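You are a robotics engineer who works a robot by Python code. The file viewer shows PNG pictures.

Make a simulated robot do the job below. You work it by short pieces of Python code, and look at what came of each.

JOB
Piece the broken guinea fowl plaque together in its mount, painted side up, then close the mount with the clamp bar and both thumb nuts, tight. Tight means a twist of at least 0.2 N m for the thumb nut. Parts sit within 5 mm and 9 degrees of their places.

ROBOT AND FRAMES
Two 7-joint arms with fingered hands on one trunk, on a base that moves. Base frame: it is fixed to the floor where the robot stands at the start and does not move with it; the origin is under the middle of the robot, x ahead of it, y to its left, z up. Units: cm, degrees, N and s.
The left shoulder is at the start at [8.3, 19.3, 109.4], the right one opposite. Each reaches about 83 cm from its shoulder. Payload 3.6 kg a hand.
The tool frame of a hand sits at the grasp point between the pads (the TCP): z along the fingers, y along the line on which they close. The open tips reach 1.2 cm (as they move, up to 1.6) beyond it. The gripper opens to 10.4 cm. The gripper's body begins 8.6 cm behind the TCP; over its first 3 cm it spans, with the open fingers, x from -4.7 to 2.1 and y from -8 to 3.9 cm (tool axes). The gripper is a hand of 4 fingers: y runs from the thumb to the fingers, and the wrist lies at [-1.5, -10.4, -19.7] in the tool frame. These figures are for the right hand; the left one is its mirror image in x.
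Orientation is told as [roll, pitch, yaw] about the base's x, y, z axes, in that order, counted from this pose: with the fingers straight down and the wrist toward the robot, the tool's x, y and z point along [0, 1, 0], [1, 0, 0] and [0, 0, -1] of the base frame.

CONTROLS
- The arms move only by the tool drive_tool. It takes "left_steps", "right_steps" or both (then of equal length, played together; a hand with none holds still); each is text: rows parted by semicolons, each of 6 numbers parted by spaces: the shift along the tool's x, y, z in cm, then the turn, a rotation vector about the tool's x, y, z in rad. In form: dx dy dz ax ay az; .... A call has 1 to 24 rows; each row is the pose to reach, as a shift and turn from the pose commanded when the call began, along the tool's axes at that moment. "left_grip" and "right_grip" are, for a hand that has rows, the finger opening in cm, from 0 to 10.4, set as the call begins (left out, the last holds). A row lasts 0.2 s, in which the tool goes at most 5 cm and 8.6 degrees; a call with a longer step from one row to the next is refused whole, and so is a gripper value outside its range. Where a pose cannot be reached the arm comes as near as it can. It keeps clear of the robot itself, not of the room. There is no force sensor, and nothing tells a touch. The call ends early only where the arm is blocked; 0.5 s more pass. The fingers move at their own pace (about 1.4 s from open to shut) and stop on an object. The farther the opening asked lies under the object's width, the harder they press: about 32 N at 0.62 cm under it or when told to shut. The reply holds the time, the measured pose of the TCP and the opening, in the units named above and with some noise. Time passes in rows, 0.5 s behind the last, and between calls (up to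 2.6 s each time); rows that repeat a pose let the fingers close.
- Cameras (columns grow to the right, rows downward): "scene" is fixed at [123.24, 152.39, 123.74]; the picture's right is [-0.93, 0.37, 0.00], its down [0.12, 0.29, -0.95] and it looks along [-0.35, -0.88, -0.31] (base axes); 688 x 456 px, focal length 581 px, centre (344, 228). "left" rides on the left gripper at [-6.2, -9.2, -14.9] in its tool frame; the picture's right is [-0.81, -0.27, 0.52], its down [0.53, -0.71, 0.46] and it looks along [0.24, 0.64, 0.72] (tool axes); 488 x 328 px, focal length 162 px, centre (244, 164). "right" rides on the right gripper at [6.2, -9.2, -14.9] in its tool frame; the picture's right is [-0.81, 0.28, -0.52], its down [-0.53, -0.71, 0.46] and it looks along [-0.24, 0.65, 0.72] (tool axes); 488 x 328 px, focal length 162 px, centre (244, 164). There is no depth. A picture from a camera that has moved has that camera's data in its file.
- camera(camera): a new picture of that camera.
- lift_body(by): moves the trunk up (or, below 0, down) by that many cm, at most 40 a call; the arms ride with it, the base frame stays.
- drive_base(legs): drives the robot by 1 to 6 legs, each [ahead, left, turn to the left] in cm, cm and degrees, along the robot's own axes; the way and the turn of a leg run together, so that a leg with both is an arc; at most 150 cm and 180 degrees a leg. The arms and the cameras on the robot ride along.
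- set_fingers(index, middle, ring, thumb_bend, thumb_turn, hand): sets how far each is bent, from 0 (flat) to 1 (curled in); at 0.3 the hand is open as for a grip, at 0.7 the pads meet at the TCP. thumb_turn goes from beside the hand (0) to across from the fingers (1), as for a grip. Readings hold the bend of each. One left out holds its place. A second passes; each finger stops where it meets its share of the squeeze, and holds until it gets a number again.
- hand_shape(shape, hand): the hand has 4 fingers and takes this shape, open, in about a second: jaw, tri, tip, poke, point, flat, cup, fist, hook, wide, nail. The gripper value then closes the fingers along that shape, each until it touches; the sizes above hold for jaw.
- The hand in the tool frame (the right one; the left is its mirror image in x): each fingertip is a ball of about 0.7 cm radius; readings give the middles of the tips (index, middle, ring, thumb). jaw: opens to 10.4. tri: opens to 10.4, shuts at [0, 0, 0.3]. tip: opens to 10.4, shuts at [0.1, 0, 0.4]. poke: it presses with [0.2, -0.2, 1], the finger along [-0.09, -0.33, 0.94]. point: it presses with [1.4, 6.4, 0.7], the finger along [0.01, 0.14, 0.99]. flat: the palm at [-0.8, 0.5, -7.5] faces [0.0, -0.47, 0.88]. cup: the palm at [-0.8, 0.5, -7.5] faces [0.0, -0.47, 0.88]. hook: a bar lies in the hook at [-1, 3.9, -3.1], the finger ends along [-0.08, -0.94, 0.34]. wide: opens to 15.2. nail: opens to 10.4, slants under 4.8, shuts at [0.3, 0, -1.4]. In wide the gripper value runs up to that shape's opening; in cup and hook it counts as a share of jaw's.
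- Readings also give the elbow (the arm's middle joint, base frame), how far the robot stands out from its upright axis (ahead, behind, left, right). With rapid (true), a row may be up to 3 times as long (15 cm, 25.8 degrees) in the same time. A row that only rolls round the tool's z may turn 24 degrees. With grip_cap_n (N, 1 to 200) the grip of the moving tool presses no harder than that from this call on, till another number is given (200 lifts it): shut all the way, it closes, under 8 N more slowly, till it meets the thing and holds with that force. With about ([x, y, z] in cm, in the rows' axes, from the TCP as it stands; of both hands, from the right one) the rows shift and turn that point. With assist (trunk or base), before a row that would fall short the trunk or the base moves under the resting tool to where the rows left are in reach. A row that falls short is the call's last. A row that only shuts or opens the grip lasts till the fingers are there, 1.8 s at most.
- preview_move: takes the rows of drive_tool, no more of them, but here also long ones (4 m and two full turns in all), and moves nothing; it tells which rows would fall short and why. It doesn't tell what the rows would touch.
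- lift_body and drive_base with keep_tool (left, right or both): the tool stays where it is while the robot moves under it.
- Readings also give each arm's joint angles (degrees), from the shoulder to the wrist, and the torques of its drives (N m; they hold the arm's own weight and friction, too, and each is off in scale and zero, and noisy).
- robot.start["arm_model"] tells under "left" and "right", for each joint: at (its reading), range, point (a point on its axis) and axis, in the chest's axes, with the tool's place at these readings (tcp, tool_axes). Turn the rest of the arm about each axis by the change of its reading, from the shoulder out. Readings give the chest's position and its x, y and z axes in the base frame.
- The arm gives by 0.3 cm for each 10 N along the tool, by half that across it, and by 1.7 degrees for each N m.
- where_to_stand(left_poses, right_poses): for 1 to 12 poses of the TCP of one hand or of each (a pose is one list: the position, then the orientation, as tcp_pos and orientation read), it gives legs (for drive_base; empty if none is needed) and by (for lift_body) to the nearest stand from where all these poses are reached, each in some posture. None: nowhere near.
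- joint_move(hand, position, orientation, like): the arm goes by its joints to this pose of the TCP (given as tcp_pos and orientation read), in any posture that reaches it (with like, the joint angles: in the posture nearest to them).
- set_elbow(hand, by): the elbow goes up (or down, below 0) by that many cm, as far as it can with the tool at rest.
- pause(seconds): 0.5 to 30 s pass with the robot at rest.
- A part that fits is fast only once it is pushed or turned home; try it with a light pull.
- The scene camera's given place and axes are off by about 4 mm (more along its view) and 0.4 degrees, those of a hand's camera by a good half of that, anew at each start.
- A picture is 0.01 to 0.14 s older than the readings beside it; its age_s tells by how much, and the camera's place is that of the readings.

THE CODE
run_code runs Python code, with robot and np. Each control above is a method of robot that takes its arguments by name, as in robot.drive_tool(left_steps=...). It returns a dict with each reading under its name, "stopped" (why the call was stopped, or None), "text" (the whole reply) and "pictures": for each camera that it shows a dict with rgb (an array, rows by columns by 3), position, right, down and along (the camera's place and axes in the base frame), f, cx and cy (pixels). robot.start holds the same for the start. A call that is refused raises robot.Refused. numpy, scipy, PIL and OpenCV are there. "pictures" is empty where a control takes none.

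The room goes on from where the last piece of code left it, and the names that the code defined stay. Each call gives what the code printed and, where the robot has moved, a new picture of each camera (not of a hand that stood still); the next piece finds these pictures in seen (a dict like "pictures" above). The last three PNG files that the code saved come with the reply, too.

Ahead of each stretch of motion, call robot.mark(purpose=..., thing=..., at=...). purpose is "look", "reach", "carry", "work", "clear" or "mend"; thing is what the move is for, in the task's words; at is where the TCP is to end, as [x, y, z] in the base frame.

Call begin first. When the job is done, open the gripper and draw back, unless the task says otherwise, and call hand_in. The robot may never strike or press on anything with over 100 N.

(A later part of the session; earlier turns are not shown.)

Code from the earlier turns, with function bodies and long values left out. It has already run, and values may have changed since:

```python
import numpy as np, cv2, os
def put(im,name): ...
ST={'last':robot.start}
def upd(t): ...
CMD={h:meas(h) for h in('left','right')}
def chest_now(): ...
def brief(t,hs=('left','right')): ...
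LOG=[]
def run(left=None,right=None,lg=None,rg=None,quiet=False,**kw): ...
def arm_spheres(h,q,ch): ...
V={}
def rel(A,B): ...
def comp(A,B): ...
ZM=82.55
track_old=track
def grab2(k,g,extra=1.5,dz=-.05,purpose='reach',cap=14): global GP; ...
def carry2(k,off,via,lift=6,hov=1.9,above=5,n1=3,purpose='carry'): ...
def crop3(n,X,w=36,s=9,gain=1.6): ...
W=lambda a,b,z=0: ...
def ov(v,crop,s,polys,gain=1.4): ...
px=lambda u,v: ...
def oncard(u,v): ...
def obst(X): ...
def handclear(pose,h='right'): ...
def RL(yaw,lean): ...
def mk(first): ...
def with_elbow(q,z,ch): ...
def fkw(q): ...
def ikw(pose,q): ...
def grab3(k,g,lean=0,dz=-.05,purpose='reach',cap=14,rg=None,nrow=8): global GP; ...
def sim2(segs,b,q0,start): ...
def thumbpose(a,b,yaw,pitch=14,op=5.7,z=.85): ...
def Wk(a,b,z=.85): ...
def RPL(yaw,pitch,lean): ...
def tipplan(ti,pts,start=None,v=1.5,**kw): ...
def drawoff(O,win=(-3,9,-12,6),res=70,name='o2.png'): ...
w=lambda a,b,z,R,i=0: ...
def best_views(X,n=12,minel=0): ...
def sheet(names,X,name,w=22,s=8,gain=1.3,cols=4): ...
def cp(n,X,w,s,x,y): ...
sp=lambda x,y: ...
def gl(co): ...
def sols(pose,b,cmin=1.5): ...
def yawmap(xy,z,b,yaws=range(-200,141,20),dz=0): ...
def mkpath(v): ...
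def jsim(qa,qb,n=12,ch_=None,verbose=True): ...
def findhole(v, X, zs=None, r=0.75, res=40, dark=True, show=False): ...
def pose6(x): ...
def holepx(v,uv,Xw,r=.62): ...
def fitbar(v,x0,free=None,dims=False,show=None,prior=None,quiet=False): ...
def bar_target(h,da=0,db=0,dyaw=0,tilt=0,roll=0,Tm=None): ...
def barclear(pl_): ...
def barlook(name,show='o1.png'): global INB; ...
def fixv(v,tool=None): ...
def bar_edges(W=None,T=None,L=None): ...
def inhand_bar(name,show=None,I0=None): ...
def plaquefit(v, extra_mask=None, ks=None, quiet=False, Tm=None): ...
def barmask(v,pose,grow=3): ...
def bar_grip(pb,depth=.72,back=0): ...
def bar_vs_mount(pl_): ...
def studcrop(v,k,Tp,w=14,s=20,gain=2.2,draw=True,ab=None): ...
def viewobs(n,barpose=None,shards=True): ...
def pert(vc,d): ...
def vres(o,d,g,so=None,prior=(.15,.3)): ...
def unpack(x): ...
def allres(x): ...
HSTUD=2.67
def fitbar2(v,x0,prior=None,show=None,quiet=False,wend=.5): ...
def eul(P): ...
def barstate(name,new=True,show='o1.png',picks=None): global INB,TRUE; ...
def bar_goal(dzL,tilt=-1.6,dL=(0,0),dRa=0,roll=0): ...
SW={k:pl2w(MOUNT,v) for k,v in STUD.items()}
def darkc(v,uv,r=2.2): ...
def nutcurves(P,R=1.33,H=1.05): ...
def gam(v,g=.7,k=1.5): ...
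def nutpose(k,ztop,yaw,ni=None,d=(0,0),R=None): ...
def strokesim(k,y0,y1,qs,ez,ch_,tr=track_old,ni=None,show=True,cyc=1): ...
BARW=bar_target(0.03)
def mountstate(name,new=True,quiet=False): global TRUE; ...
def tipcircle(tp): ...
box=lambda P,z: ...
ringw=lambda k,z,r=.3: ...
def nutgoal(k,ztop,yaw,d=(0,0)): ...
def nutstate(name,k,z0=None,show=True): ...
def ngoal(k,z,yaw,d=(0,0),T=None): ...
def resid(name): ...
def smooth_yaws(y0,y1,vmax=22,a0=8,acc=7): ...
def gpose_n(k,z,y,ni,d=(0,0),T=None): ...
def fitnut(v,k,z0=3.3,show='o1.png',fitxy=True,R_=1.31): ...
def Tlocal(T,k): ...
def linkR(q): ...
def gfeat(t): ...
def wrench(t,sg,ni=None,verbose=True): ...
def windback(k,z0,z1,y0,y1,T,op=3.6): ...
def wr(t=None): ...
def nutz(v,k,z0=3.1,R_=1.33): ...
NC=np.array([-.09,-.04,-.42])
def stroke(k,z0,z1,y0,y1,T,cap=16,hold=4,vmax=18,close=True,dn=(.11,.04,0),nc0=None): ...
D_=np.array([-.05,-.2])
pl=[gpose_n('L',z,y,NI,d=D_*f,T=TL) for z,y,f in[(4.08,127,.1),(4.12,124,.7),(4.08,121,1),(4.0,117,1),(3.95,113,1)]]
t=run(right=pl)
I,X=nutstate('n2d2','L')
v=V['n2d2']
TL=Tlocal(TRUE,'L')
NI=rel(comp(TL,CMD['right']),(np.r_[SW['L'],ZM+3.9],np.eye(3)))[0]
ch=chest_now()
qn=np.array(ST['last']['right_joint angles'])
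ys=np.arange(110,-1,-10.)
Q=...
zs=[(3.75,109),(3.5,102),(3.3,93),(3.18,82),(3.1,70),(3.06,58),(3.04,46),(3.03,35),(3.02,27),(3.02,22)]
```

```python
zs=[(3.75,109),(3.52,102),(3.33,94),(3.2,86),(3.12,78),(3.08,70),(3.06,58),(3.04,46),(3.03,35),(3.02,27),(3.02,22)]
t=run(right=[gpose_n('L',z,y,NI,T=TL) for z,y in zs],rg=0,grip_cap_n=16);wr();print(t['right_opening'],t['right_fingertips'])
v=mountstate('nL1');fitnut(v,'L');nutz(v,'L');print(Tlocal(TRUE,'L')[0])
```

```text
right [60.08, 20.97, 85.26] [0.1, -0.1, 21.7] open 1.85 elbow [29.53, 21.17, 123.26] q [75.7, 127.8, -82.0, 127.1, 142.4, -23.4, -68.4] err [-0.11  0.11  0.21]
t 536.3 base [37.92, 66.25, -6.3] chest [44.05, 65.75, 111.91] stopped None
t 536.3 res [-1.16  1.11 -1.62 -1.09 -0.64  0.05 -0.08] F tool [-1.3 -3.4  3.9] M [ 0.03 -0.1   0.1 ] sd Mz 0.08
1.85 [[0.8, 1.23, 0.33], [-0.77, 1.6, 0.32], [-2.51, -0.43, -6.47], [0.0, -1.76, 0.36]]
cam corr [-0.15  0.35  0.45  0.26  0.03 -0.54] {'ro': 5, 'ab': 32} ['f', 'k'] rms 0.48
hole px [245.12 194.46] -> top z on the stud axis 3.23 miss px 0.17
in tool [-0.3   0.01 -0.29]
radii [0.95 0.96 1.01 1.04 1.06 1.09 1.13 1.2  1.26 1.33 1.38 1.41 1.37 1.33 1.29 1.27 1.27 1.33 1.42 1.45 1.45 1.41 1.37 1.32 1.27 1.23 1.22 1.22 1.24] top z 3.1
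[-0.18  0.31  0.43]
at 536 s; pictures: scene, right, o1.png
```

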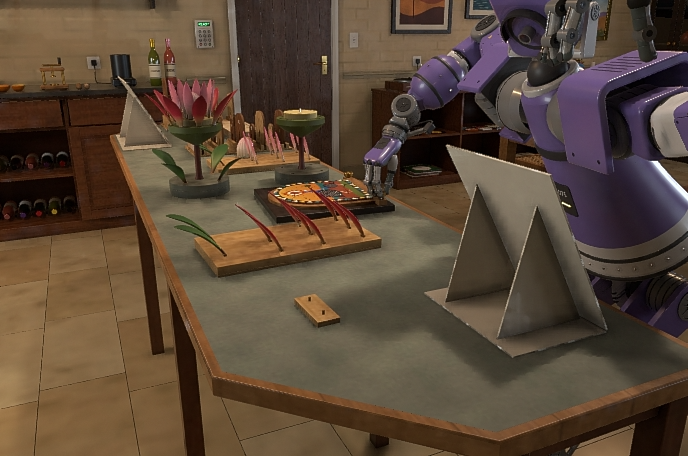

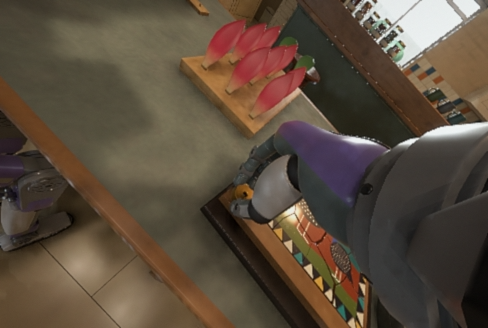

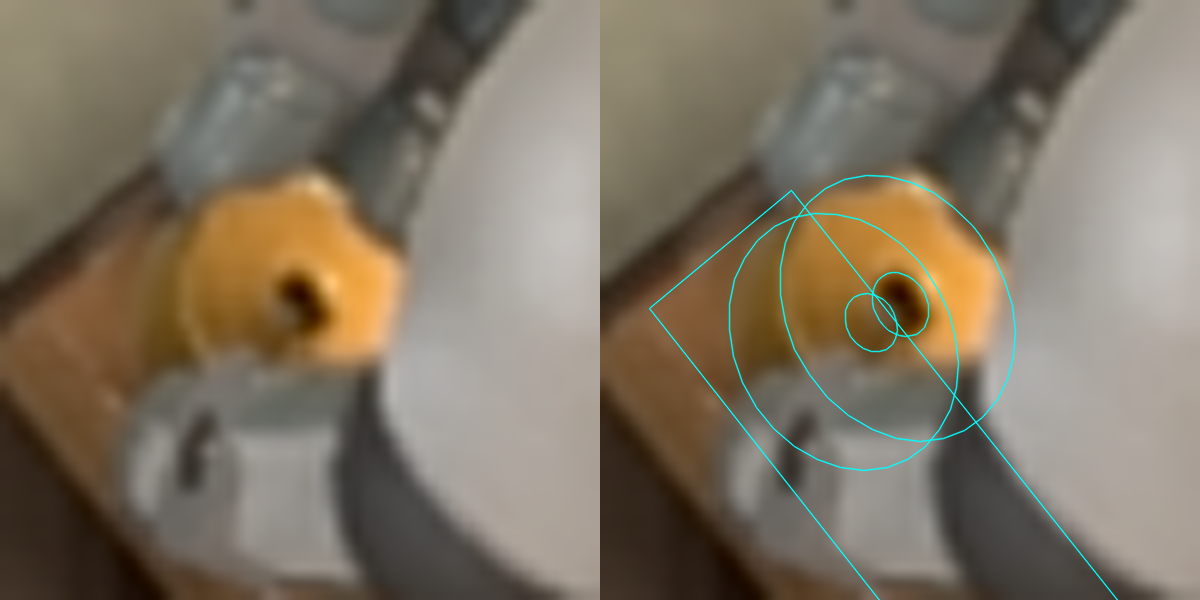

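```python
TL=(np.array([-.18,.15,.13]),np.eye(3))
t=windback('L',3.06,3.15,22,148,TL)
v=mountstate('nL1b');fitnut(v,'L');nutz(v,'L');print(Tlocal(TRUE,'L')[0])
ch=chest_now();qn=np.array(ST['last']['right_joint angles']);e0=arm_spheres('right',qn,ch)[1][2];print(e0)
ys=np.arange(145,-1,-5.)
for ez in (None,110,109,108.5,108,107.5):
    q=with_elbow(qn,ez,ch) if ez else qn;Q,E=track_old('right',[gpose_n('L',3.15,y,NC,T=TL) for y in ys],q,ch);print(ez,q.round(),arm_spheres('right',q,ch)[1].round(1),Q[-1].round(),np.abs(Q[:,5]).min().round(),E.max().round(2))
```

```text
right [60.13, 20.89, 85.17] [-0.4, -0.2, 148.1] open 3.64 elbow [41.57, 15.26, 111.31] q [83.2, 93.0, -63.6, 107.6, 112.4, -105.7, -138.7] err [-0.1   0.19  0.02]
t 538.5 base [37.92, 66.25, -6.3] chest [44.05, 65.71, 111.91] stopped None
cam corr [-0.4   0.05  0.08  0.53 -0.15 -0.66] {'ro': 20, 'an': 27, 'bl': 17} ['e', 'j', 'l'] rms 0.47
hole px [243.56 194.44] -> top z on the stud axis 3.15 miss px 0.43
in tool [-0.04 -0.14 -0.39]
numpy/_core/fromnumeric.py:3860: RuntimeWarning: Mean of empty slice.
  return _methods._mean(a, axis=axis, dtype=dtype,
numpy/_core/_methods.py:144: RuntimeWarning: invalid value encountered in scalar divide
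  ret = ret.dtype.type(ret / rcount)
radii [] top z nan
[-0.24  0.25  0.16]
111.2469440162138
None [  83.   93.  -64.  108.  112. -106. -139.] [ 41.5  15.1 111.2] [ 61. 132. -78. 135. 147.  -0. -54.] 0.0 0.01
110 [ 122.   93. -101.  108.  111. -108. -138.] [ 41.4  15.1 110.3] [108. 131. -98. 135.  85. -33.  -3.] 33.0 0.01
109 [ 155.   94. -133.  108.  110. -110. -137.] [ 41.2  15.2 109.3] [ 151.  140. -113.  135.   78.  -67.   -9.] 67.0 0.01
108.5 [ 166.   94. -142.  108.  109. -111. -137.] [ 41.1  15.2 108.7] [ 160.  143. -115.  135.   76.  -75.  -11.] 75.0 0.01
108 [ 169.   95. -145.  108.  109. -111. -136.] [ 41.1  15.2 108.5] [ 162.  143. -115.  135.   76.  -76.  -12.] 76.0 0.01
107.5 [ 169.   95. -145.  108.  109. -111. -136.] [ 41.1  15.2 108.5] [ 162.  143. -115.  135.   76.  -76.  -12.] 76.0 0.01
at 538 s; pictures: scene, right, o1.png
```

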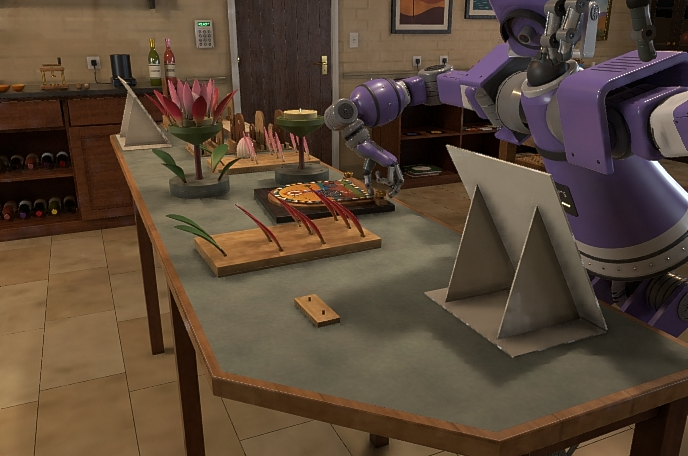

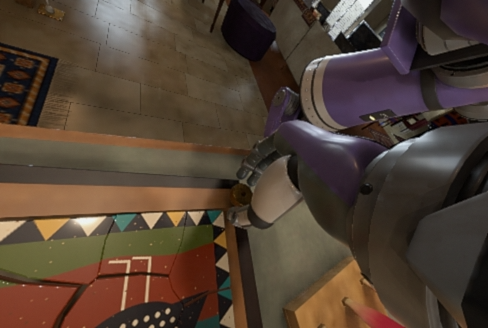

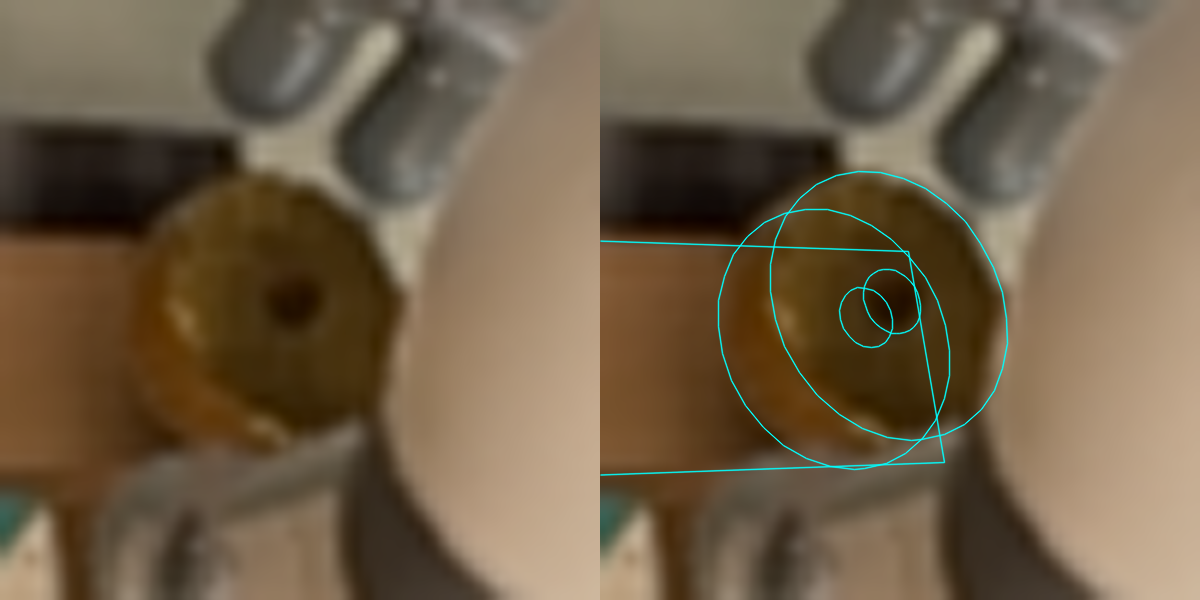

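```python
t=upd(robot.set_elbow(hand='right',by=-1.2));LOG.append(t);brief(t,['right'])
ch=chest_now();qn=np.array(t['right_joint angles'])
Q,E=track_old('right',[gpose_n('L',3.15,y,NC,T=TL) for y in ys],qn,ch);print(Q[-1].round(),np.abs(Q[:,5]).min().round(),E.max().round(2))
print(min(min(float((d-S[:,3]).min()) for n_,d in obst(S[:,:3]).items() if n_ not in('table','mount')) for S in[arm_spheres('right',x,ch)[0] for x in Q]))
```

```text
right [60.14, 20.82, 85.37] [-0.4, 0.0, 147.8] open 3.71 elbow [41.07, 15.15, 111.1] q [85.4, 93.3, -64.8, 107.8, 112.7, -106.3, -138.2] err [-0.09  0.12  0.22]
t 540.1 base [37.92, 66.25, -6.3] chest [44.13, 65.59, 111.69] stopped None
[ 61. 133. -78. 135. 144.  -1. -51.] 1.0 0.01
9.044161023923175
at 540 s; pictures: scene
```

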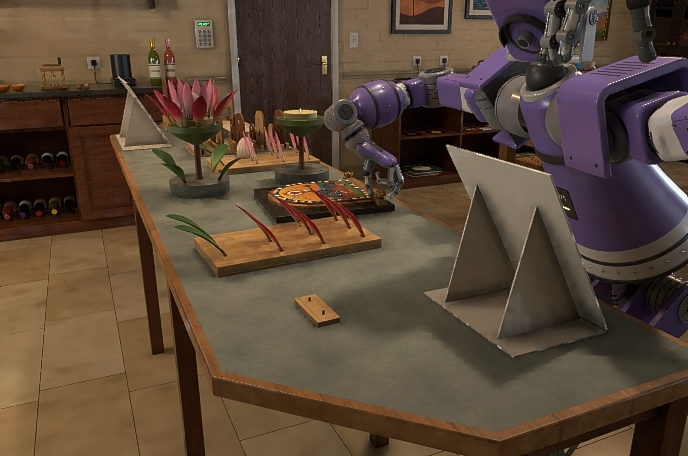

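```python
x=stroke('L',3.13,3.04,148,12,TL,dn=(.0,.02,0),cap=16)
```

```text
closed 2.01 [[0.93, 1.44, 0.37], [-0.83, 1.43, 0.33], [-2.48, -0.7, -5.99], [-0.01, -1.89, 0.24]]
t 542.0 res [ 0.2   0.25  0.15  0.32  0.28 -0.1   0.02] F tool [-0.7  0.9 -1.3] M [0.03 0.   0.03] sd Mz 0.06
right [60.23, 21.0, 85.25] [-0.1, -0.1, 11.8] open 1.74 elbow [29.72, 21.94, 124.74] q [71.5, 130.1, -81.0, 130.9, 139.9, -14.1, -57.7] err [-0.09  0.16  0.21]
t 544.7 base [37.92, 66.24, -6.3] chest [44.12, 65.58, 111.65] stopped None
tips 1.74 [[0.82, 1.43, 0.41], [-1.02, 1.45, 0.39], [-2.52, -0.44, -6.65], [-0.08, -1.83, 0.37]] (array([-0.12, -0.07]), np.float64(1.76))
t 544.7 res [-0.46  0.71 -0.09  1.08  0.17 -0.27  0.12] F tool [ 2.4 -1.2 -2.2] M [-0.03 -0.11  0.12] sd Mz 0.08
at 545 s; pictures: scene, right
```

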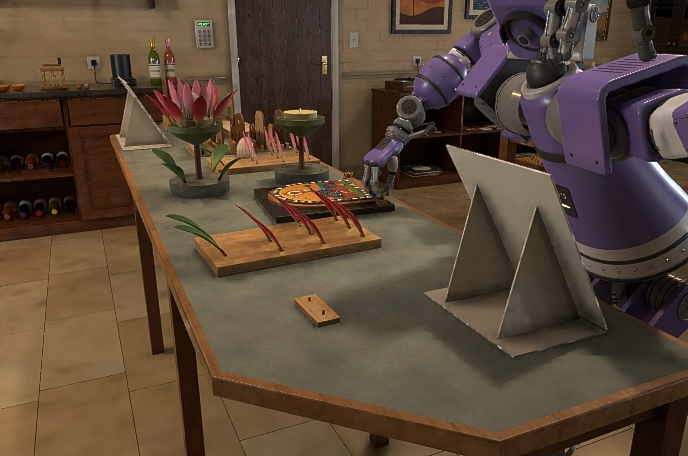

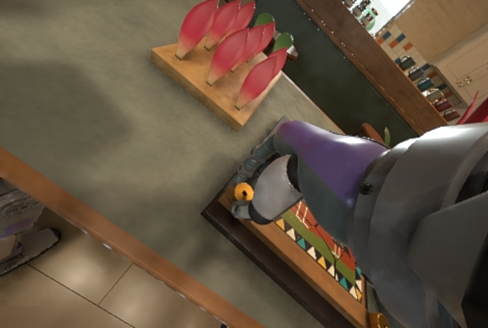

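```python
HL=[]
def cycleL(i,z,zprev,y1=12,cap=16,yprev=12):
    windback('L',zprev,z,yprev,148,TL)
    v=mountstate('nLc%d'%i);zz=fitnut(v,'L',show='o1.png')
    x=stroke('L',z,z-.08,148,y1,TL,dn=(.0,.02,0),cap=cap);tp=ST['last']['right_fingertips']
    HL.append((i,z,zz,x[5],x[2],tp[3][0],ST['last']['right_opening']));return x[5]>.24 or tp[3][0]<-.35 or ST['last']['right_opening']<1.5
zp=3.04
for i,z in[(2,3.08),(3,3.04)]:
    stop=cycleL(i,z,zp);zp=z-.08
    if stop: break
print(np.round(HL,2))
```

```text
right [60.16, 20.85, 85.13] [-0.2, 0.0, 147.9] open 3.57 elbow [41.63, 15.1, 110.7] q [86.6, 92.9, -66.1, 107.7, 112.4, -106.4, -138.0] err [-0.07  0.15  0.05]
t 547.9 base [37.92, 66.25, -6.3] chest [44.12, 65.61, 111.65] stopped None
cam corr [-0.25  0.    0.01  0.69  0.12 -0.92] {'ro': 19, 'an': 25, 'bl': 17} ['e', 'j', 'l'] rms 0.58
hole px [243.24 193.26] -> top z on the stud axis 3.08 miss px 0.36
in tool [ 0.04 -0.04 -0.41]
closed 1.86 [[0.86, 1.52, 0.38], [-1.0, 1.52, 0.29], [-2.5, -0.67, -6.29], [-0.01, -1.77, 0.22]]
t 549.7 res [ 0.49  0.81  0.26  0.25  0.3  -0.16 -0.02] F tool [-0.3  0.8 -2.1] M [ 0.03 -0.07  0.01] sd Mz 0.06
right [60.3, 20.81, 84.96] [0.1, -0.1, 11.9] open 1.7 elbow [29.31, 22.31, 124.22] q [72.8, 130.3, -81.4, 130.8, 139.0, -15.1, -57.1] err [-0.02 -0.03 -0.04]
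t 552.1 base [37.92, 66.24, -6.3] chest [44.13, 65.62, 111.33] stopped None
tips 1.7 [[0.88, 1.34, 0.39], [-1.05, 1.49, 0.46], [-2.58, -0.55, -6.63], [-0.1, -1.76, 0.23]] (array([-0.2 , -0.02]), np.float64(1.74))
t 552.1 res [-0.52  0.83 -0.4   1.08  0.25 -0.5   0.12] F tool [ 2.8 -2.3 -2.6] M [-0.06 -0.06  0.11] sd Mz 0.08
right [60.14, 20.78, 84.99] [-0.1, 0.1, 148.2] open 3.58 elbow [41.2, 15.1, 111.01] q [86.6, 93.1, -66.4, 107.8, 112.1, -106.1, -138.4] err [-0.09  0.08 -0.05]
t 555.6 base [37.92, 66.25, -6.3] chest [44.03, 65.69, 111.65] stopped None
cam corr [-0.22  0.06  0.09  0.38  0.05 -0.37] {'ro': 19, 'an': 26, 'bl': 17} ['e', 'h', 'j', 'l'] rms 0.83
hole px [243.79 193.51] -> top z on the stud axis 3.07 miss px 0.17
in tool [-0.05 -0.05 -0.42]
closed 1.66 [[0.87, 1.3, 0.46], [-0.85, 1.53, 0.41], [-2.49, -0.67, -6.45], [-0.09, -1.84, 0.29]]
t 557.7 res [ 0.36  0.63  0.15  0.05 -0.03  0.06 -0.01] F tool [ 0.1 -0.2 -0.4] M [ 0.05 -0.03  0.  ] sd Mz 0.06
right [60.19, 20.82, 84.99] [-0.2, -0.2, 11.5] open 1.68 elbow [29.51, 22.13, 124.48] q [72.1, 130.1, -81.4, 131.2, 137.3, -13.9, -55.4] err [-0.13 -0.02  0.03]
t 560.2 base [37.92, 66.24, -6.3] chest [43.98, 65.64, 111.64] stopped None
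tips 1.68 [[0.87, 1.3, 0.46], [-0.85, 1.53, 0.41], [-2.55, -0.4, -6.56], [-0.1, -1.76, 0.28]] (array([-0.19, -0.05]), np.float64(1.71))
t 560.2 res [-0.09  0.92 -0.55  0.89  0.03 -0.53  0.09] F tool [ 2.4 -2.9 -2.5] M [-0.02 -0.08  0.06] sd Mz 0.08
[[ 2.    3.08  3.08  0.11 -2.61 -0.1   1.7 ]
 [ 3.    3.04  3.07  0.06 -2.46 -0.1   1.68]]
at 560 s; pictures: scene, o1.png
```

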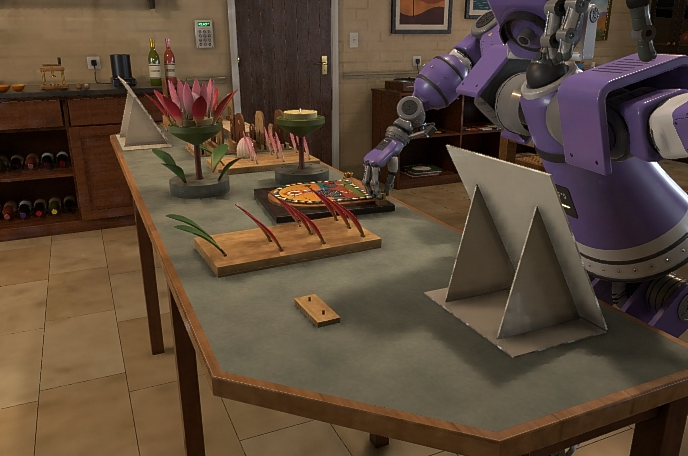

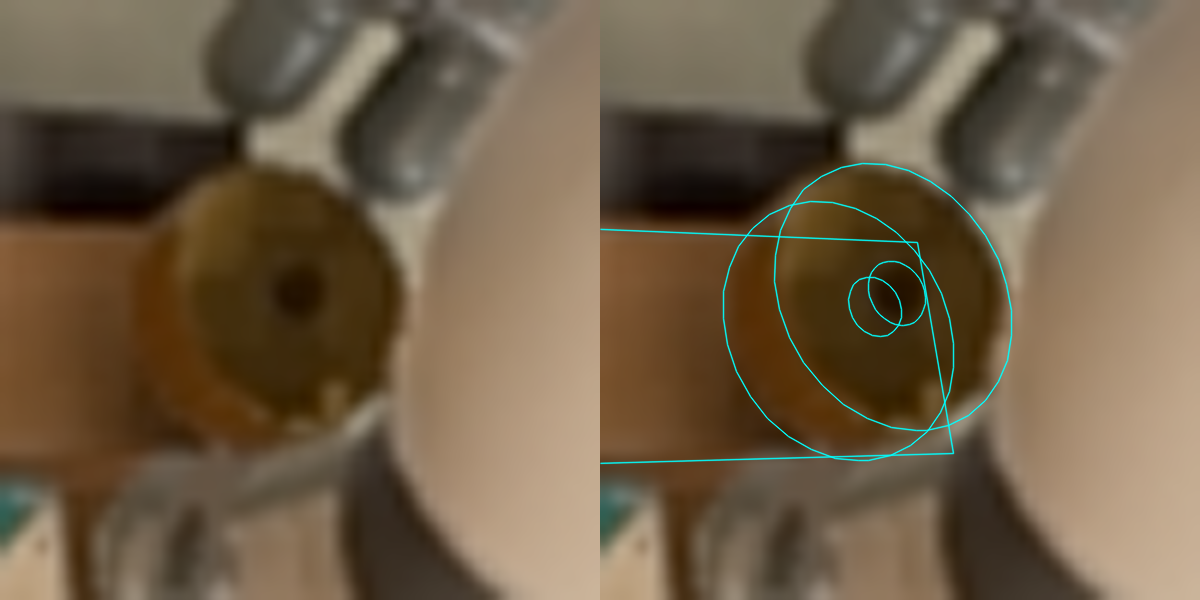

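```python
def cycleL(i,z,zprev,y1=12,cap=16,yprev=12,dz=.05):
    windback('L',zprev,z,yprev,148,TL)
    v=mountstate('nLc%d'%i);zz=fitnut(v,'L',show='o1.png')
    x=stroke('L',z,z-dz,148,y1,TL,dn=(.0,.02,0),cap=cap);tp=ST['last']['right_fingertips']
    HL.append((i,z,zz,x[5],x[2],tp[3][0],ST['last']['right_opening']));return x[5]>.24 or tp[3][0]<-.35 or ST['last']['right_opening']<1.5
for i,z in[(4,3.0),(5,2.97),(6,2.94)]:
    stop=cycleL(i,z,zp);zp=z-.05
    if stop: break
print(np.round(HL,2))
```

```text
right [60.17, 20.73, 84.98] [-0.3, 0.1, 147.9] open 3.64 elbow [41.57, 15.05, 110.73] q [88.2, 93.2, -67.8, 107.7, 112.4, -106.1, -138.4] err [-0.06  0.03 -0.02]
t 563.4 base [37.92, 66.25, -6.3] chest [43.98, 65.69, 111.64] stopped None
cam corr [-0.29 -0.05  0.09  0.66  0.06 -0.8 ] {'ro': 19, 'an': 27, 'bl': 17} ['e', 'j', 'l'] rms 0.56
hole px [243.42 193.77] -> top z on the stud axis 2.99 miss px 0.23
in tool [-0.05 -0.04 -0.32]
closed 1.79 [[0.82, 1.47, 0.36], [-0.76, 1.5, 0.41], [-2.49, -0.75, -6.24], [0.02, -1.86, 0.33]]
t 565.2 res [ 0.39  0.43 -0.01 -0.29 -0.23 -0.14  0.05] F tool [ 1.2 -0.4 -0.4] M [-0.    0.    0.01] sd Mz 0.06
right [60.13, 20.96, 85.08] [0.3, 0.0, 11.7] open 1.69 elbow [29.15, 21.62, 123.95] q [74.0, 129.1, -82.8, 130.4, 134.1, -15.0, -52.9] err [-0.19  0.12  0.13]
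t 567.7 base [37.92, 66.24, -6.3] chest [44.03, 65.59, 112.03] stopped None
tips 1.69 [[0.82, 1.47, 0.36], [-1.0, 1.4, 0.36], [-2.52, -0.31, -6.54], [0.0, -1.76, 0.33]] (array([-0.03, -0.03]), np.float64(1.73))
t 567.7 res [-0.29  0.16 -0.59  0.57  0.19 -0.62  0.1 ] F tool [ 2.  -2.4 -1.6] M [-0.01  0.07  0.03] sd Mz 0.08
right [60.11, 20.71, 85.06] [0.0, -0.1, 148.2] open 3.65 elbow [41.51, 15.06, 110.8] q [87.4, 93.0, -67.0, 107.9, 112.2, -106.4, -138.3] err [-0.12  0.01  0.09]
t 570.9 base [37.92, 66.25, -6.3] chest [44.01, 65.65, 111.51] stopped None
cam corr [-0.21  0.09  0.07  0.32  0.23 -0.4 ] {'ro': 19, 'an': 26, 'bl': 17} ['e', 'j', 'l'] rms 0.49
hole px [243.71 193.64] -> top z on the stud axis 2.99 miss px 0.01
in tool [-0.06 -0.09 -0.42]
closed 1.58 [[1.01, 1.32, 0.47], [-0.88, 1.5, 0.44], [-2.55, -0.74, -6.15], [-0.01, -1.96, 0.3]]
t 572.8 res [ 0.48 -0.4   0.01 -0.27 -0.08  0.06 -0.01] F tool [ 0.1 -0.8  0.2] M [-0.05 -0.01  0.01] sd Mz 0.06
right [60.3, 20.89, 84.94] [0.2, -0.2, 11.4] open 1.58 elbow [29.01, 21.88, 123.85] q [74.4, 129.6, -82.7, 130.7, 134.5, -15.3, -52.8] err [-0.02  0.05  0.02]
t 575.2 base [37.92, 66.25, -6.3] chest [44.05, 65.7, 111.59] stopped None
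tips 1.58 [[0.89, 1.34, 0.37], [-0.97, 1.47, 0.39], [-2.46, -0.36, -6.62], [0.02, -1.82, 0.35]] (array([-0.14, -0.08]), np.float64(1.75))
t 575.2 res [-0.64  1.88 -0.39 -0.05 -0.15 -0.27  0.02] F tool [ 0.6 -3.9 -3.1] M [-0.01 -0.11  0.08] sd Mz 0.08
right [60.18, 20.7, 85.09] [0.0, 0.3, 147.9] open 3.62 elbow [41.65, 15.12, 110.9] q [88.6, 93.0, -68.4, 107.9, 112.1, -105.9, -138.2] err [-0.05  0.    0.15]
t 578.5 base [37.92, 66.25, -6.3] chest [44.14, 65.59, 111.64] stopped None
cam corr [-0.25  0.13  0.05  0.38  0.04 -0.54] {'ro': 19, 'an': 26, 'bl': 17} ['e', 'j', 'l'] rms 0.4
hole px [243.82 193.3 ] -> top z on the stud axis 3.04 miss px 0.37
in tool [ 0.03 -0.09 -0.54]
closed 1.76 [[0.88, 1.4, 0.43], [-0.95, 1.45, 0.39], [-2.48, -0.69, -6.21], [-0.06, -1.84, 0.32]]
t 580.3 res [ 0.03  0.48 -0.2   0.49  0.5  -0.15 -0.01] F tool [-0.8  2.  -1. ] M [ 0.03 -0.07  0.05] sd Mz 0.06
right [60.21, 20.85, 84.87] [-0.1, -0.2, 11.9] open 1.76 elbow [29.14, 22.12, 123.96] q [75.1, 129.5, -83.1, 130.6, 132.8, -15.4, -52.0] err [-0.11  0.01 -0.02]
t 582.7 base [37.92, 66.25, -6.3] chest [44.03, 65.68, 111.72] stopped None
tips 1.76 [[0.87, 1.52, 0.44], [-0.92, 1.46, 0.47], [-2.51, -0.4, -6.5], [0.07, -1.69, 0.3]] (array([0.02, 0.03]), np.float64(1.72))
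t 582.7 res [-0.29  1.12 -0.04  1.07  0.15 -0.38  0.15] F tool [ 2.7 -2.3 -3.8] M [-0.02 -0.1   0.12] sd Mz 0.08
[[ 2.    3.08  3.08  0.11 -2.61 -0.1   1.7 ]
 [ 3.    3.04  3.07  0.06 -2.46 -0.1   1.68]
 [ 4.    3.    2.99  0.03 -1.62  0.    1.69]
 [ 5.    2.97  2.99  0.08 -3.07  0.02  1.58]
 [ 6.    2.94  3.04  0.12 -3.78  0.07  1.76]]
at 583 s; pictures: scene, o1.png
```

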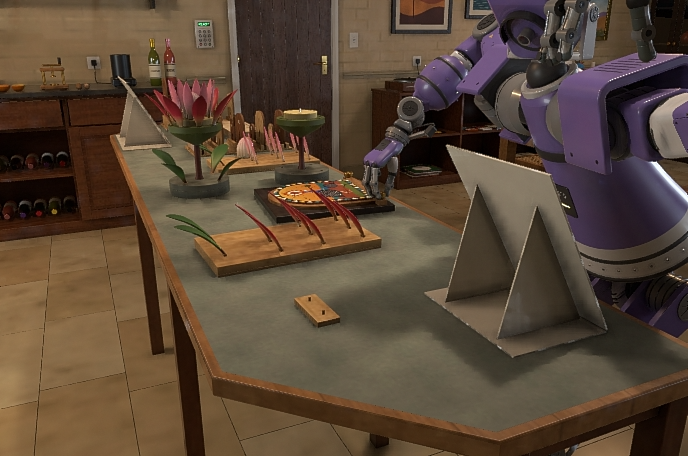

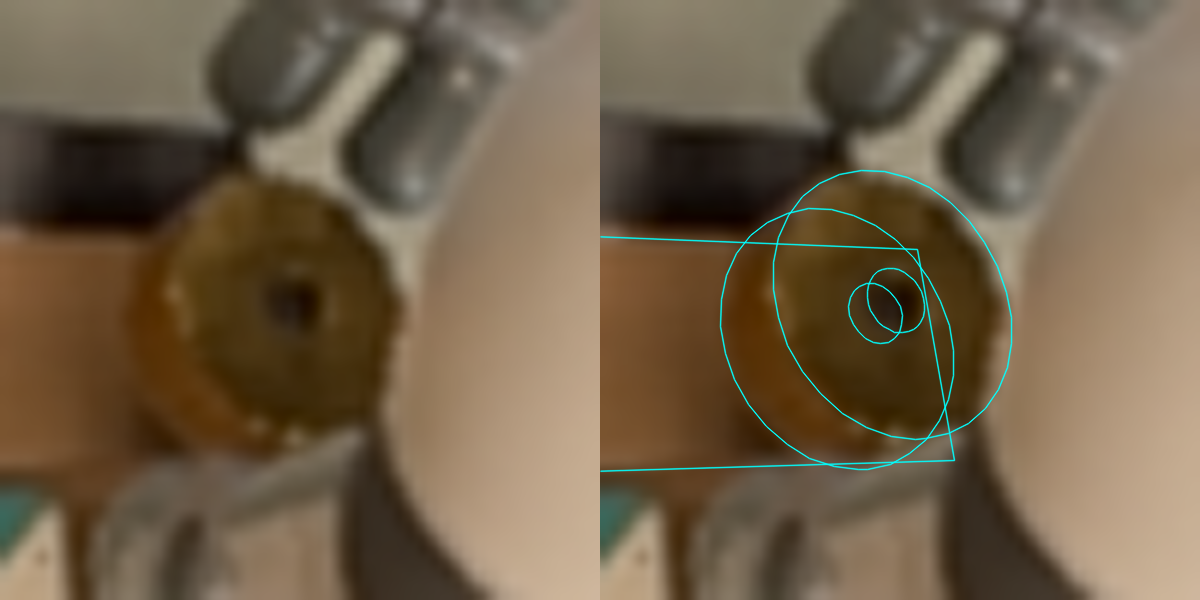

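```python
stop=cycleL(7,2.91,zp,dz=.03);zp=2.88
def tight_now(x): 
    tp=ST['last']['right_fingertips'];return x[5]>.24 or tp[3][0]<-.35 or ST['last']['right_opening']<1.5
if not stop:
    windback('L',zp,2.89,12,148,TL)
    v=mountstate('nLc8');zz=fitnut(v,'L',show='o1.png')
    x=stroke('L',2.89,2.875,148,80,TL,dn=(0,.01,0),cap=16)
    if not tight_now(x): x=stroke('L',2.875,2.86,80,12,TL,dn=(0,.01,0),cap=16,close=False,nc0=NC+np.array([0,.01,0]))
print(np.round(HL,2))
```

```text
right [60.12, 20.76, 84.98] [-0.3, 0.0, 148.2] open 3.61 elbow [41.36, 15.05, 111.14] q [89.3, 92.9, -69.2, 107.7, 112.0, -106.1, -138.6] err [-0.11  0.06  0.07]
t 585.9 base [37.92, 66.25, -6.3] chest [44.01, 65.7, 111.74] stopped None
cam corr [-0.28 -0.08  0.06  0.72  0.04 -0.77] {'ro': 19, 'an': 25, 'bl': 17} ['e', 'j', 'l'] rms 0.56
hole px [244.12 193.16] -> top z on the stud axis 3.02 miss px 0.09
in tool [-0.06 -0.03 -0.47]
closed 1.86 [[0.93, 1.46, 0.43], [-0.98, 1.49, 0.36], [-2.47, -0.64, -6.2], [0.06, -1.82, 0.33]]
t 587.7 res [ 0.49 -0.02  0.24  0.16  0.18  0.03  0.  ] F tool [-0.7  0.1 -1. ] M [0.01 0.   0.02] sd Mz 0.06
right [60.17, 20.87, 85.0] [0.3, -0.1, 11.5] open 1.84 elbow [29.4, 21.97, 123.71] q [74.7, 129.5, -82.8, 130.8, 133.2, -15.3, -51.7] err [-0.15  0.03  0.12]
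t 590.1 base [37.92, 66.24, -6.3] chest [44.04, 65.68, 111.71] stopped None
tips 1.84 [[0.87, 1.42, 0.21], [-0.88, 1.49, 0.44], [-2.6, -0.45, -6.62], [-0.16, -1.78, 0.23]] (array([-0.06, -0.04]), np.float64(1.74))
t 590.1 res [-0.38  0.85 -0.34  1.01  0.07 -0.53  0.1 ] F tool [ 2.6 -2.7 -2.8] M [-0.01 -0.07  0.05] sd Mz 0.08
right [60.19, 20.89, 84.9] [0.1, 0.0, 147.9] open 3.78 elbow [41.66, 15.13, 111.09] q [90.8, 92.7, -70.5, 107.7, 111.9, -106.3, -138.0] err [-0.04  0.19  0.01]
t 593.3 base [37.92, 66.25, -6.3] chest [44.02, 65.7, 111.71] stopped None
cam corr [-0.17  0.12  0.15  0.21  0.23 -0.42] {'ro': 19, 'an': 27, 'bl': 17} ['e', 'h', 'j', 'l'] rms 0.81
hole px [244.01 193.42] -> top z on the stud axis 3.02 miss px 0.43
in tool [-0.02 -0.05 -0.48]
closed 1.78 [[0.87, 1.58, 0.43], [-0.99, 1.5, 0.29], [-2.48, -0.68, -6.41], [-0.03, -1.74, 0.32]]
t 595.5 res [-0.51  0.44 -0.77  0.43  0.49 -0.43  0.05] F tool [ 0.1  3.2 -0.2] M [-0.01 -0.06  0.06] sd Mz 0.06
right [60.04, 20.68, 84.93] [-0.1, -0.1, 79.9] open 1.65 elbow [33.68, 16.86, 115.09] q [91.5, 109.9, -80.6, 108.0, 133.3, -71.6, -102.1] err [-0.19 -0.12  0.06]
t 597.3 base [37.92, 66.24, -6.3] chest [44.04, 65.74, 111.79] stopped None
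tips 1.65 [[0.87, 1.58, 0.43], [-0.99, 1.5, 0.29], [-2.55, -0.49, -6.56], [-0.18, -1.68, 0.33]] (array([0.  , 0.06]), np.float64(1.75))
t 597.3 res [-0.37 -0.98 -0.24  0.64  0.29 -0.44  0.16] F tool [ 1.2  1.7 -0.6] M [0.04 0.11 0.01] sd Mz 0.07
right [60.15, 20.9, 84.86] [0.1, -0.1, 12.4] open 1.71 elbow [28.71, 21.73, 123.46] q [76.1, 129.2, -83.5, 130.6, 131.1, -16.4, -50.8] err [-0.17  0.06  0.  ]
t 599.0 base [37.92, 66.25, -6.3] chest [44.03, 65.76, 111.79] stopped None
tips 1.71 [[0.8, 1.34, 0.41], [-0.8, 1.55, 0.47], [-2.55, -0.48, -6.59], [-0.48, -1.74, 0.29]] (array([-0.2 , -0.05]), np.float64(1.71))
t 599.0 res [-0.33  0.01  0.06  0.05  0.31 -0.11  0.19] F tool [ 0.7 -0.5 -1.5] M [0.01 0.08 0.16] sd Mz 0.08
[[ 2.    3.08  3.08  0.11 -2.61 -0.1   1.7 ]
 [ 3.    3.04  3.07  0.06 -2.46 -0.1   1.68]
 [ 4.    3.    2.99  0.03 -1.62  0.    1.69]
 [ 5.    2.97  2.99  0.08 -3.07  0.02  1.58]
 [ 6.    2.94  3.04  0.12 -3.78  0.07  1.76]
 [ 7.    2.91  3.02  0.05 -2.83 -0.16  1.84]]
at 599 s; pictures: scene, o1.png
```

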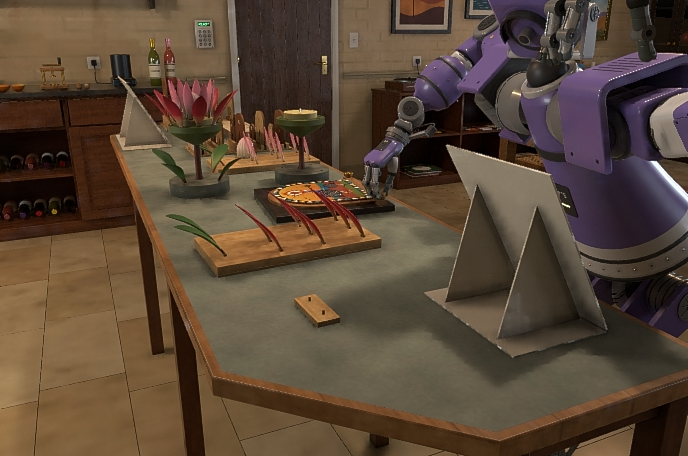

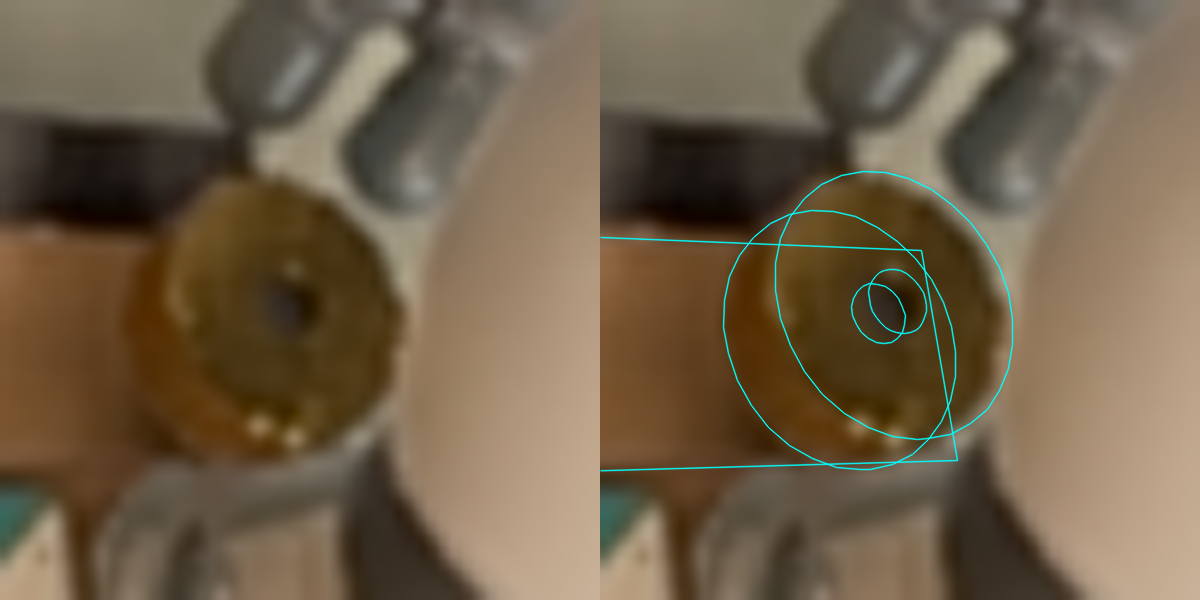

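```python
windback('L',2.86,2.88,12,148,TL)
x=stroke('L',2.88,2.875,148,118,TL,dn=(0,0,0),cap=18,hold=5)
print(ST['last']['right_orientation'],ST['last']['right_joint torques'])
```

```text
right [60.06, 20.78, 84.91] [0.1, -0.2, 147.8] open 3.72 elbow [41.39, 15.03, 110.78] q [92.0, 92.7, -72.0, 107.5, 111.8, -106.3, -138.1] err [-0.17  0.08  0.03]
t 602.3 base [37.92, 66.25, -6.3] chest [44.04, 65.77, 111.79] stopped None
closed 1.8 [[0.88, 1.33, 0.44], [-0.85, 1.44, 0.43], [-2.57, -0.67, -6.14], [-0.06, -2.05, 0.25]]
t 604.3 res [ 0.57  0.18  0.11 -0.02 -0.09  0.18 -0.03] F tool [-0.2 -0.7  0.2] M [ 0.03 -0.01 -0.01] sd Mz 0.06
right [59.82, 20.72, 84.96] [-0.1, -0.2, 117.9] open 1.61 elbow [38.48, 15.43, 112.65] q [89.6, 99.3, -73.3, 104.4, 123.2, -93.1, -122.5] err [-0.4  -0.02  0.08]
t 605.5 base [37.92, 66.25, -6.3] chest [44.05, 65.63, 111.77] stopped None
tips 1.61 [[0.91, 0.99, 0.34], [-0.88, 1.47, 0.33], [-2.46, -0.39, -6.6], [-0.5, -1.95, 0.29]] (array([-0.37, -0.2 ]), np.float64(1.75))
t 605.5 res [ 0.74 -1.29  0.62 -0.23  0.56  1.38 -0.08] F tool [-5.  -0.7  2.4] M [-0.09 -0.14  0.3 ] sd Mz 0.07
[-0.1, -0.2, 117.9] [4.7, 6.79, 6.82, -0.7, 1.12, 1.08, 0.0]
at 606 s; pictures: scene, right
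```

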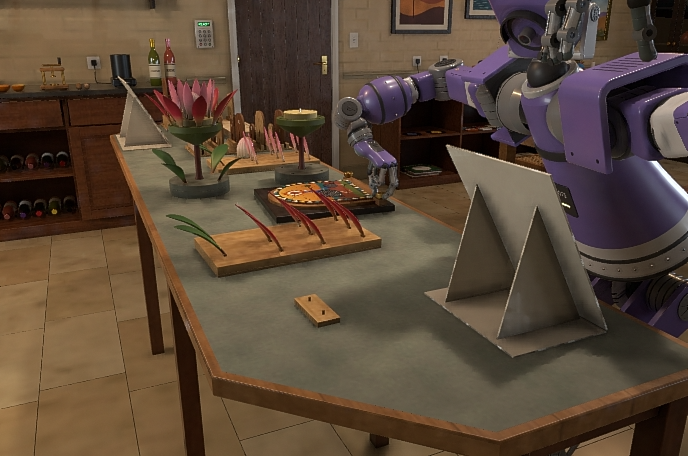

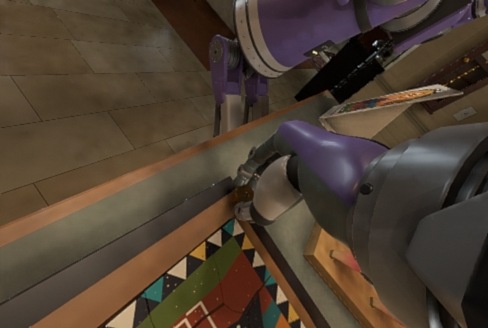

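```python
windback('L',2.875,2.88,118,140,TL,op=3.2)
x=stroke('L',2.88,2.875,140,122,TL,dn=(0,0,0),cap=26,hold=5)
print(ST['last']['right_orientation'],ST['last']['right_joint torques'])
```

```text
right [60.23, 20.73, 84.76] [-0.3, 0.2, 139.9] open 3.35 elbow [40.66, 14.97, 111.23] q [89.3, 94.2, -70.1, 106.2, 115.1, -102.8, -134.0] err [ 0.    0.02 -0.12]
t 607.5 base [37.92, 66.25, -6.3] chest [44.08, 65.62, 111.69] stopped None
closed 1.64 [[0.93, 1.38, 0.46], [-0.85, 1.36, 0.43], [-2.44, -0.63, -6.39], [-0.11, -1.92, 0.24]]
t 609.6 res [ 0.38  0.73 -0.02 -0.59 -0.4   0.01  0.01] F tool [ 1.5 -1.4  0.3] M [-0.01 -0.06  0.02] sd Mz 0.06
right [60.08, 20.78, 85.0] [0.1, -0.1, 122.2] open 1.37 elbow [39.19, 15.29, 111.84] q [88.6, 98.5, -70.4, 104.9, 122.2, -95.9, -124.1] err [-0.14  0.04  0.12]
t 610.7 base [37.92, 66.24, -6.3] chest [44.12, 65.64, 111.28] stopped None
tips 1.37 [[0.92, 1.07, 0.33], [-0.9, 1.47, 0.5], [-2.51, -0.38, -6.67], [-0.21, -1.89, 0.17]] (array([-0.3 , -0.16]), np.float64(1.73))
t 610.7 res [ 0.58 -0.99  0.54 -0.41  0.33  0.66  0.06] F tool [-2.6 -0.9  0.2] M [-0.09 -0.03  0.24] sd Mz 0.07
[0.1, -0.1, 122.2] [4.75, 7.32, 6.76, -0.88, 0.87, 0.35, 0.14]
at 611 s; pictures: scene, right
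```

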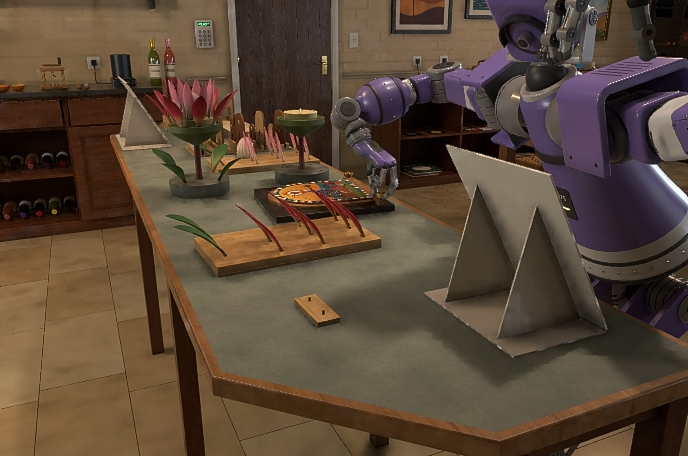

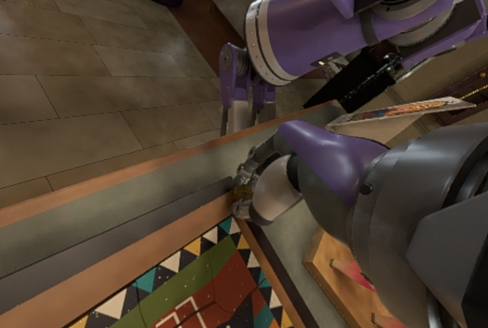

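```python
t=run(right=[gpose_n('L',2.875,y,NC,T=TL) for y in(118,112,108)]);print(t['right_opening'],t['right_fingertips']);x=wr()
print(ST['last']['right_orientation'],ST['last']['right_joint torques'])
```

```text
right [60.09, 20.83, 84.98] [0.0, -0.3, 108.1] open 1.32 elbow [37.34, 15.71, 112.88] q [87.6, 102.2, -71.9, 104.7, 127.2, -88.4, -117.2] err [-0.13  0.07  0.11]
t 611.8 base [37.92, 66.25, -6.3] chest [44.12, 65.64, 111.28] stopped None
1.32 [[1.06, 1.05, 0.2], [-0.41, 1.48, 0.4], [-2.51, -0.38, -6.67], [-0.35, -1.87, 0.15]]
t 611.8 res [ 0.57 -0.33  0.59 -1.02 -0.14  0.79  0.11] F tool [-2.2 -2.4  0.8] M [-0.05  0.    0.29] sd Mz 0.07
[0.0, -0.3, 108.1] [4.03, 8.26, 6.81, -1.64, 0.46, 0.54, 0.19]
at 612 s; pictures: scene, right
```

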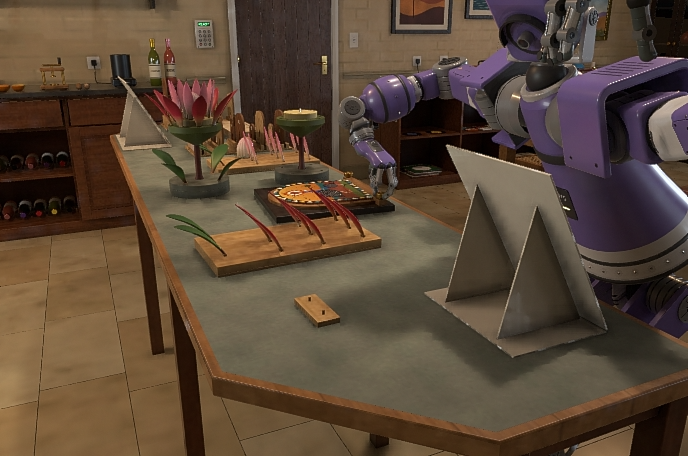

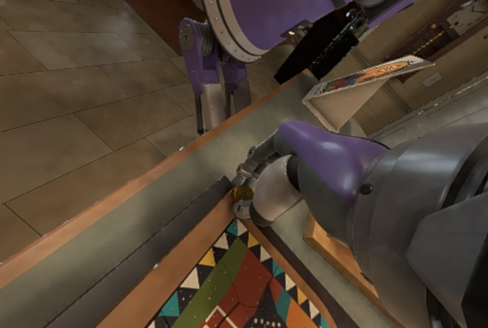

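```python
windback('L',2.875,2.82,108,138,TL,op=3.2)
v=mountstate('nLc10');fitnut(v,'L',show='o1.png')
x=stroke('L',2.82,2.80,138,110,TL,dn=(0,0,0),cap=32,hold=5)
print(ST['last']['right_orientation'],ST['last']['right_joint torques'])
```

```text
right [60.17, 20.77, 84.85] [-0.4, 0.0, 137.9] open 3.37 elbow [40.46, 14.87, 111.08] q [87.0, 95.1, -67.1, 106.3, 116.5, -102.5, -132.7] err [-0.06  0.06  0.03]
t 613.9 base [37.92, 66.25, -6.3] chest [44.14, 65.64, 111.28] stopped None
cam corr [-0.27  0.14  0.13  0.07 -0.1  -0.36] {'ro': 20, 'an': 23, 'bl': 17} ['e', 'h', 'j', 'f', 'l'] rms 0.89
hole px [244.82 193.66] -> top z on the stud axis 2.97 miss px 0.65
in tool [-0.07 -0.06 -0.56]
closed 1.6 [[0.55, 1.53, 0.39], [-1.17, 0.87, 0.22], [-2.55, -0.46, -6.43], [0.03, -1.68, 0.15]]
t 616.3 res [-0.63  2.48 -0.92 -0.5  -0.89 -1.27  0.21] F tool [ 6.4  0.9 -1.1] M [ 0.06  0.05 -0.11] sd Mz 0.06
right [60.46, 21.11, 84.74] [0.0, -0.5, 109.9] open 1.28 elbow [38.0, 15.52, 112.81] q [85.1, 101.4, -69.5, 104.6, 127.1, -88.7, -118.2] err [ 0.24  0.35 -0.06]
t 617.6 base [37.93, 66.25, -6.3] chest [44.13, 65.68, 111.21] stopped None
tips 1.28 [[1.25, 1.07, 0.34], [-0.78, 1.1, 0.29], [-2.47, -0.51, -6.58], [-0.91, -1.53, 0.03]] (array([ 0.22, -0.27]), np.float64(1.69))
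t 617.6 res [-0.83  3.38 -1.08 -1.13 -1.17 -1.02  0.2 ] F tool [ 6.8 -3.  -0.7] M [ 0.03 -0.06  0.03] sd Mz 0.07
[0.0, -0.5, 109.9] [2.86, 12.45, 5.12, -1.74, -0.57, -1.27, 0.28]
at 618 s; pictures: scene, right, o1.png
```

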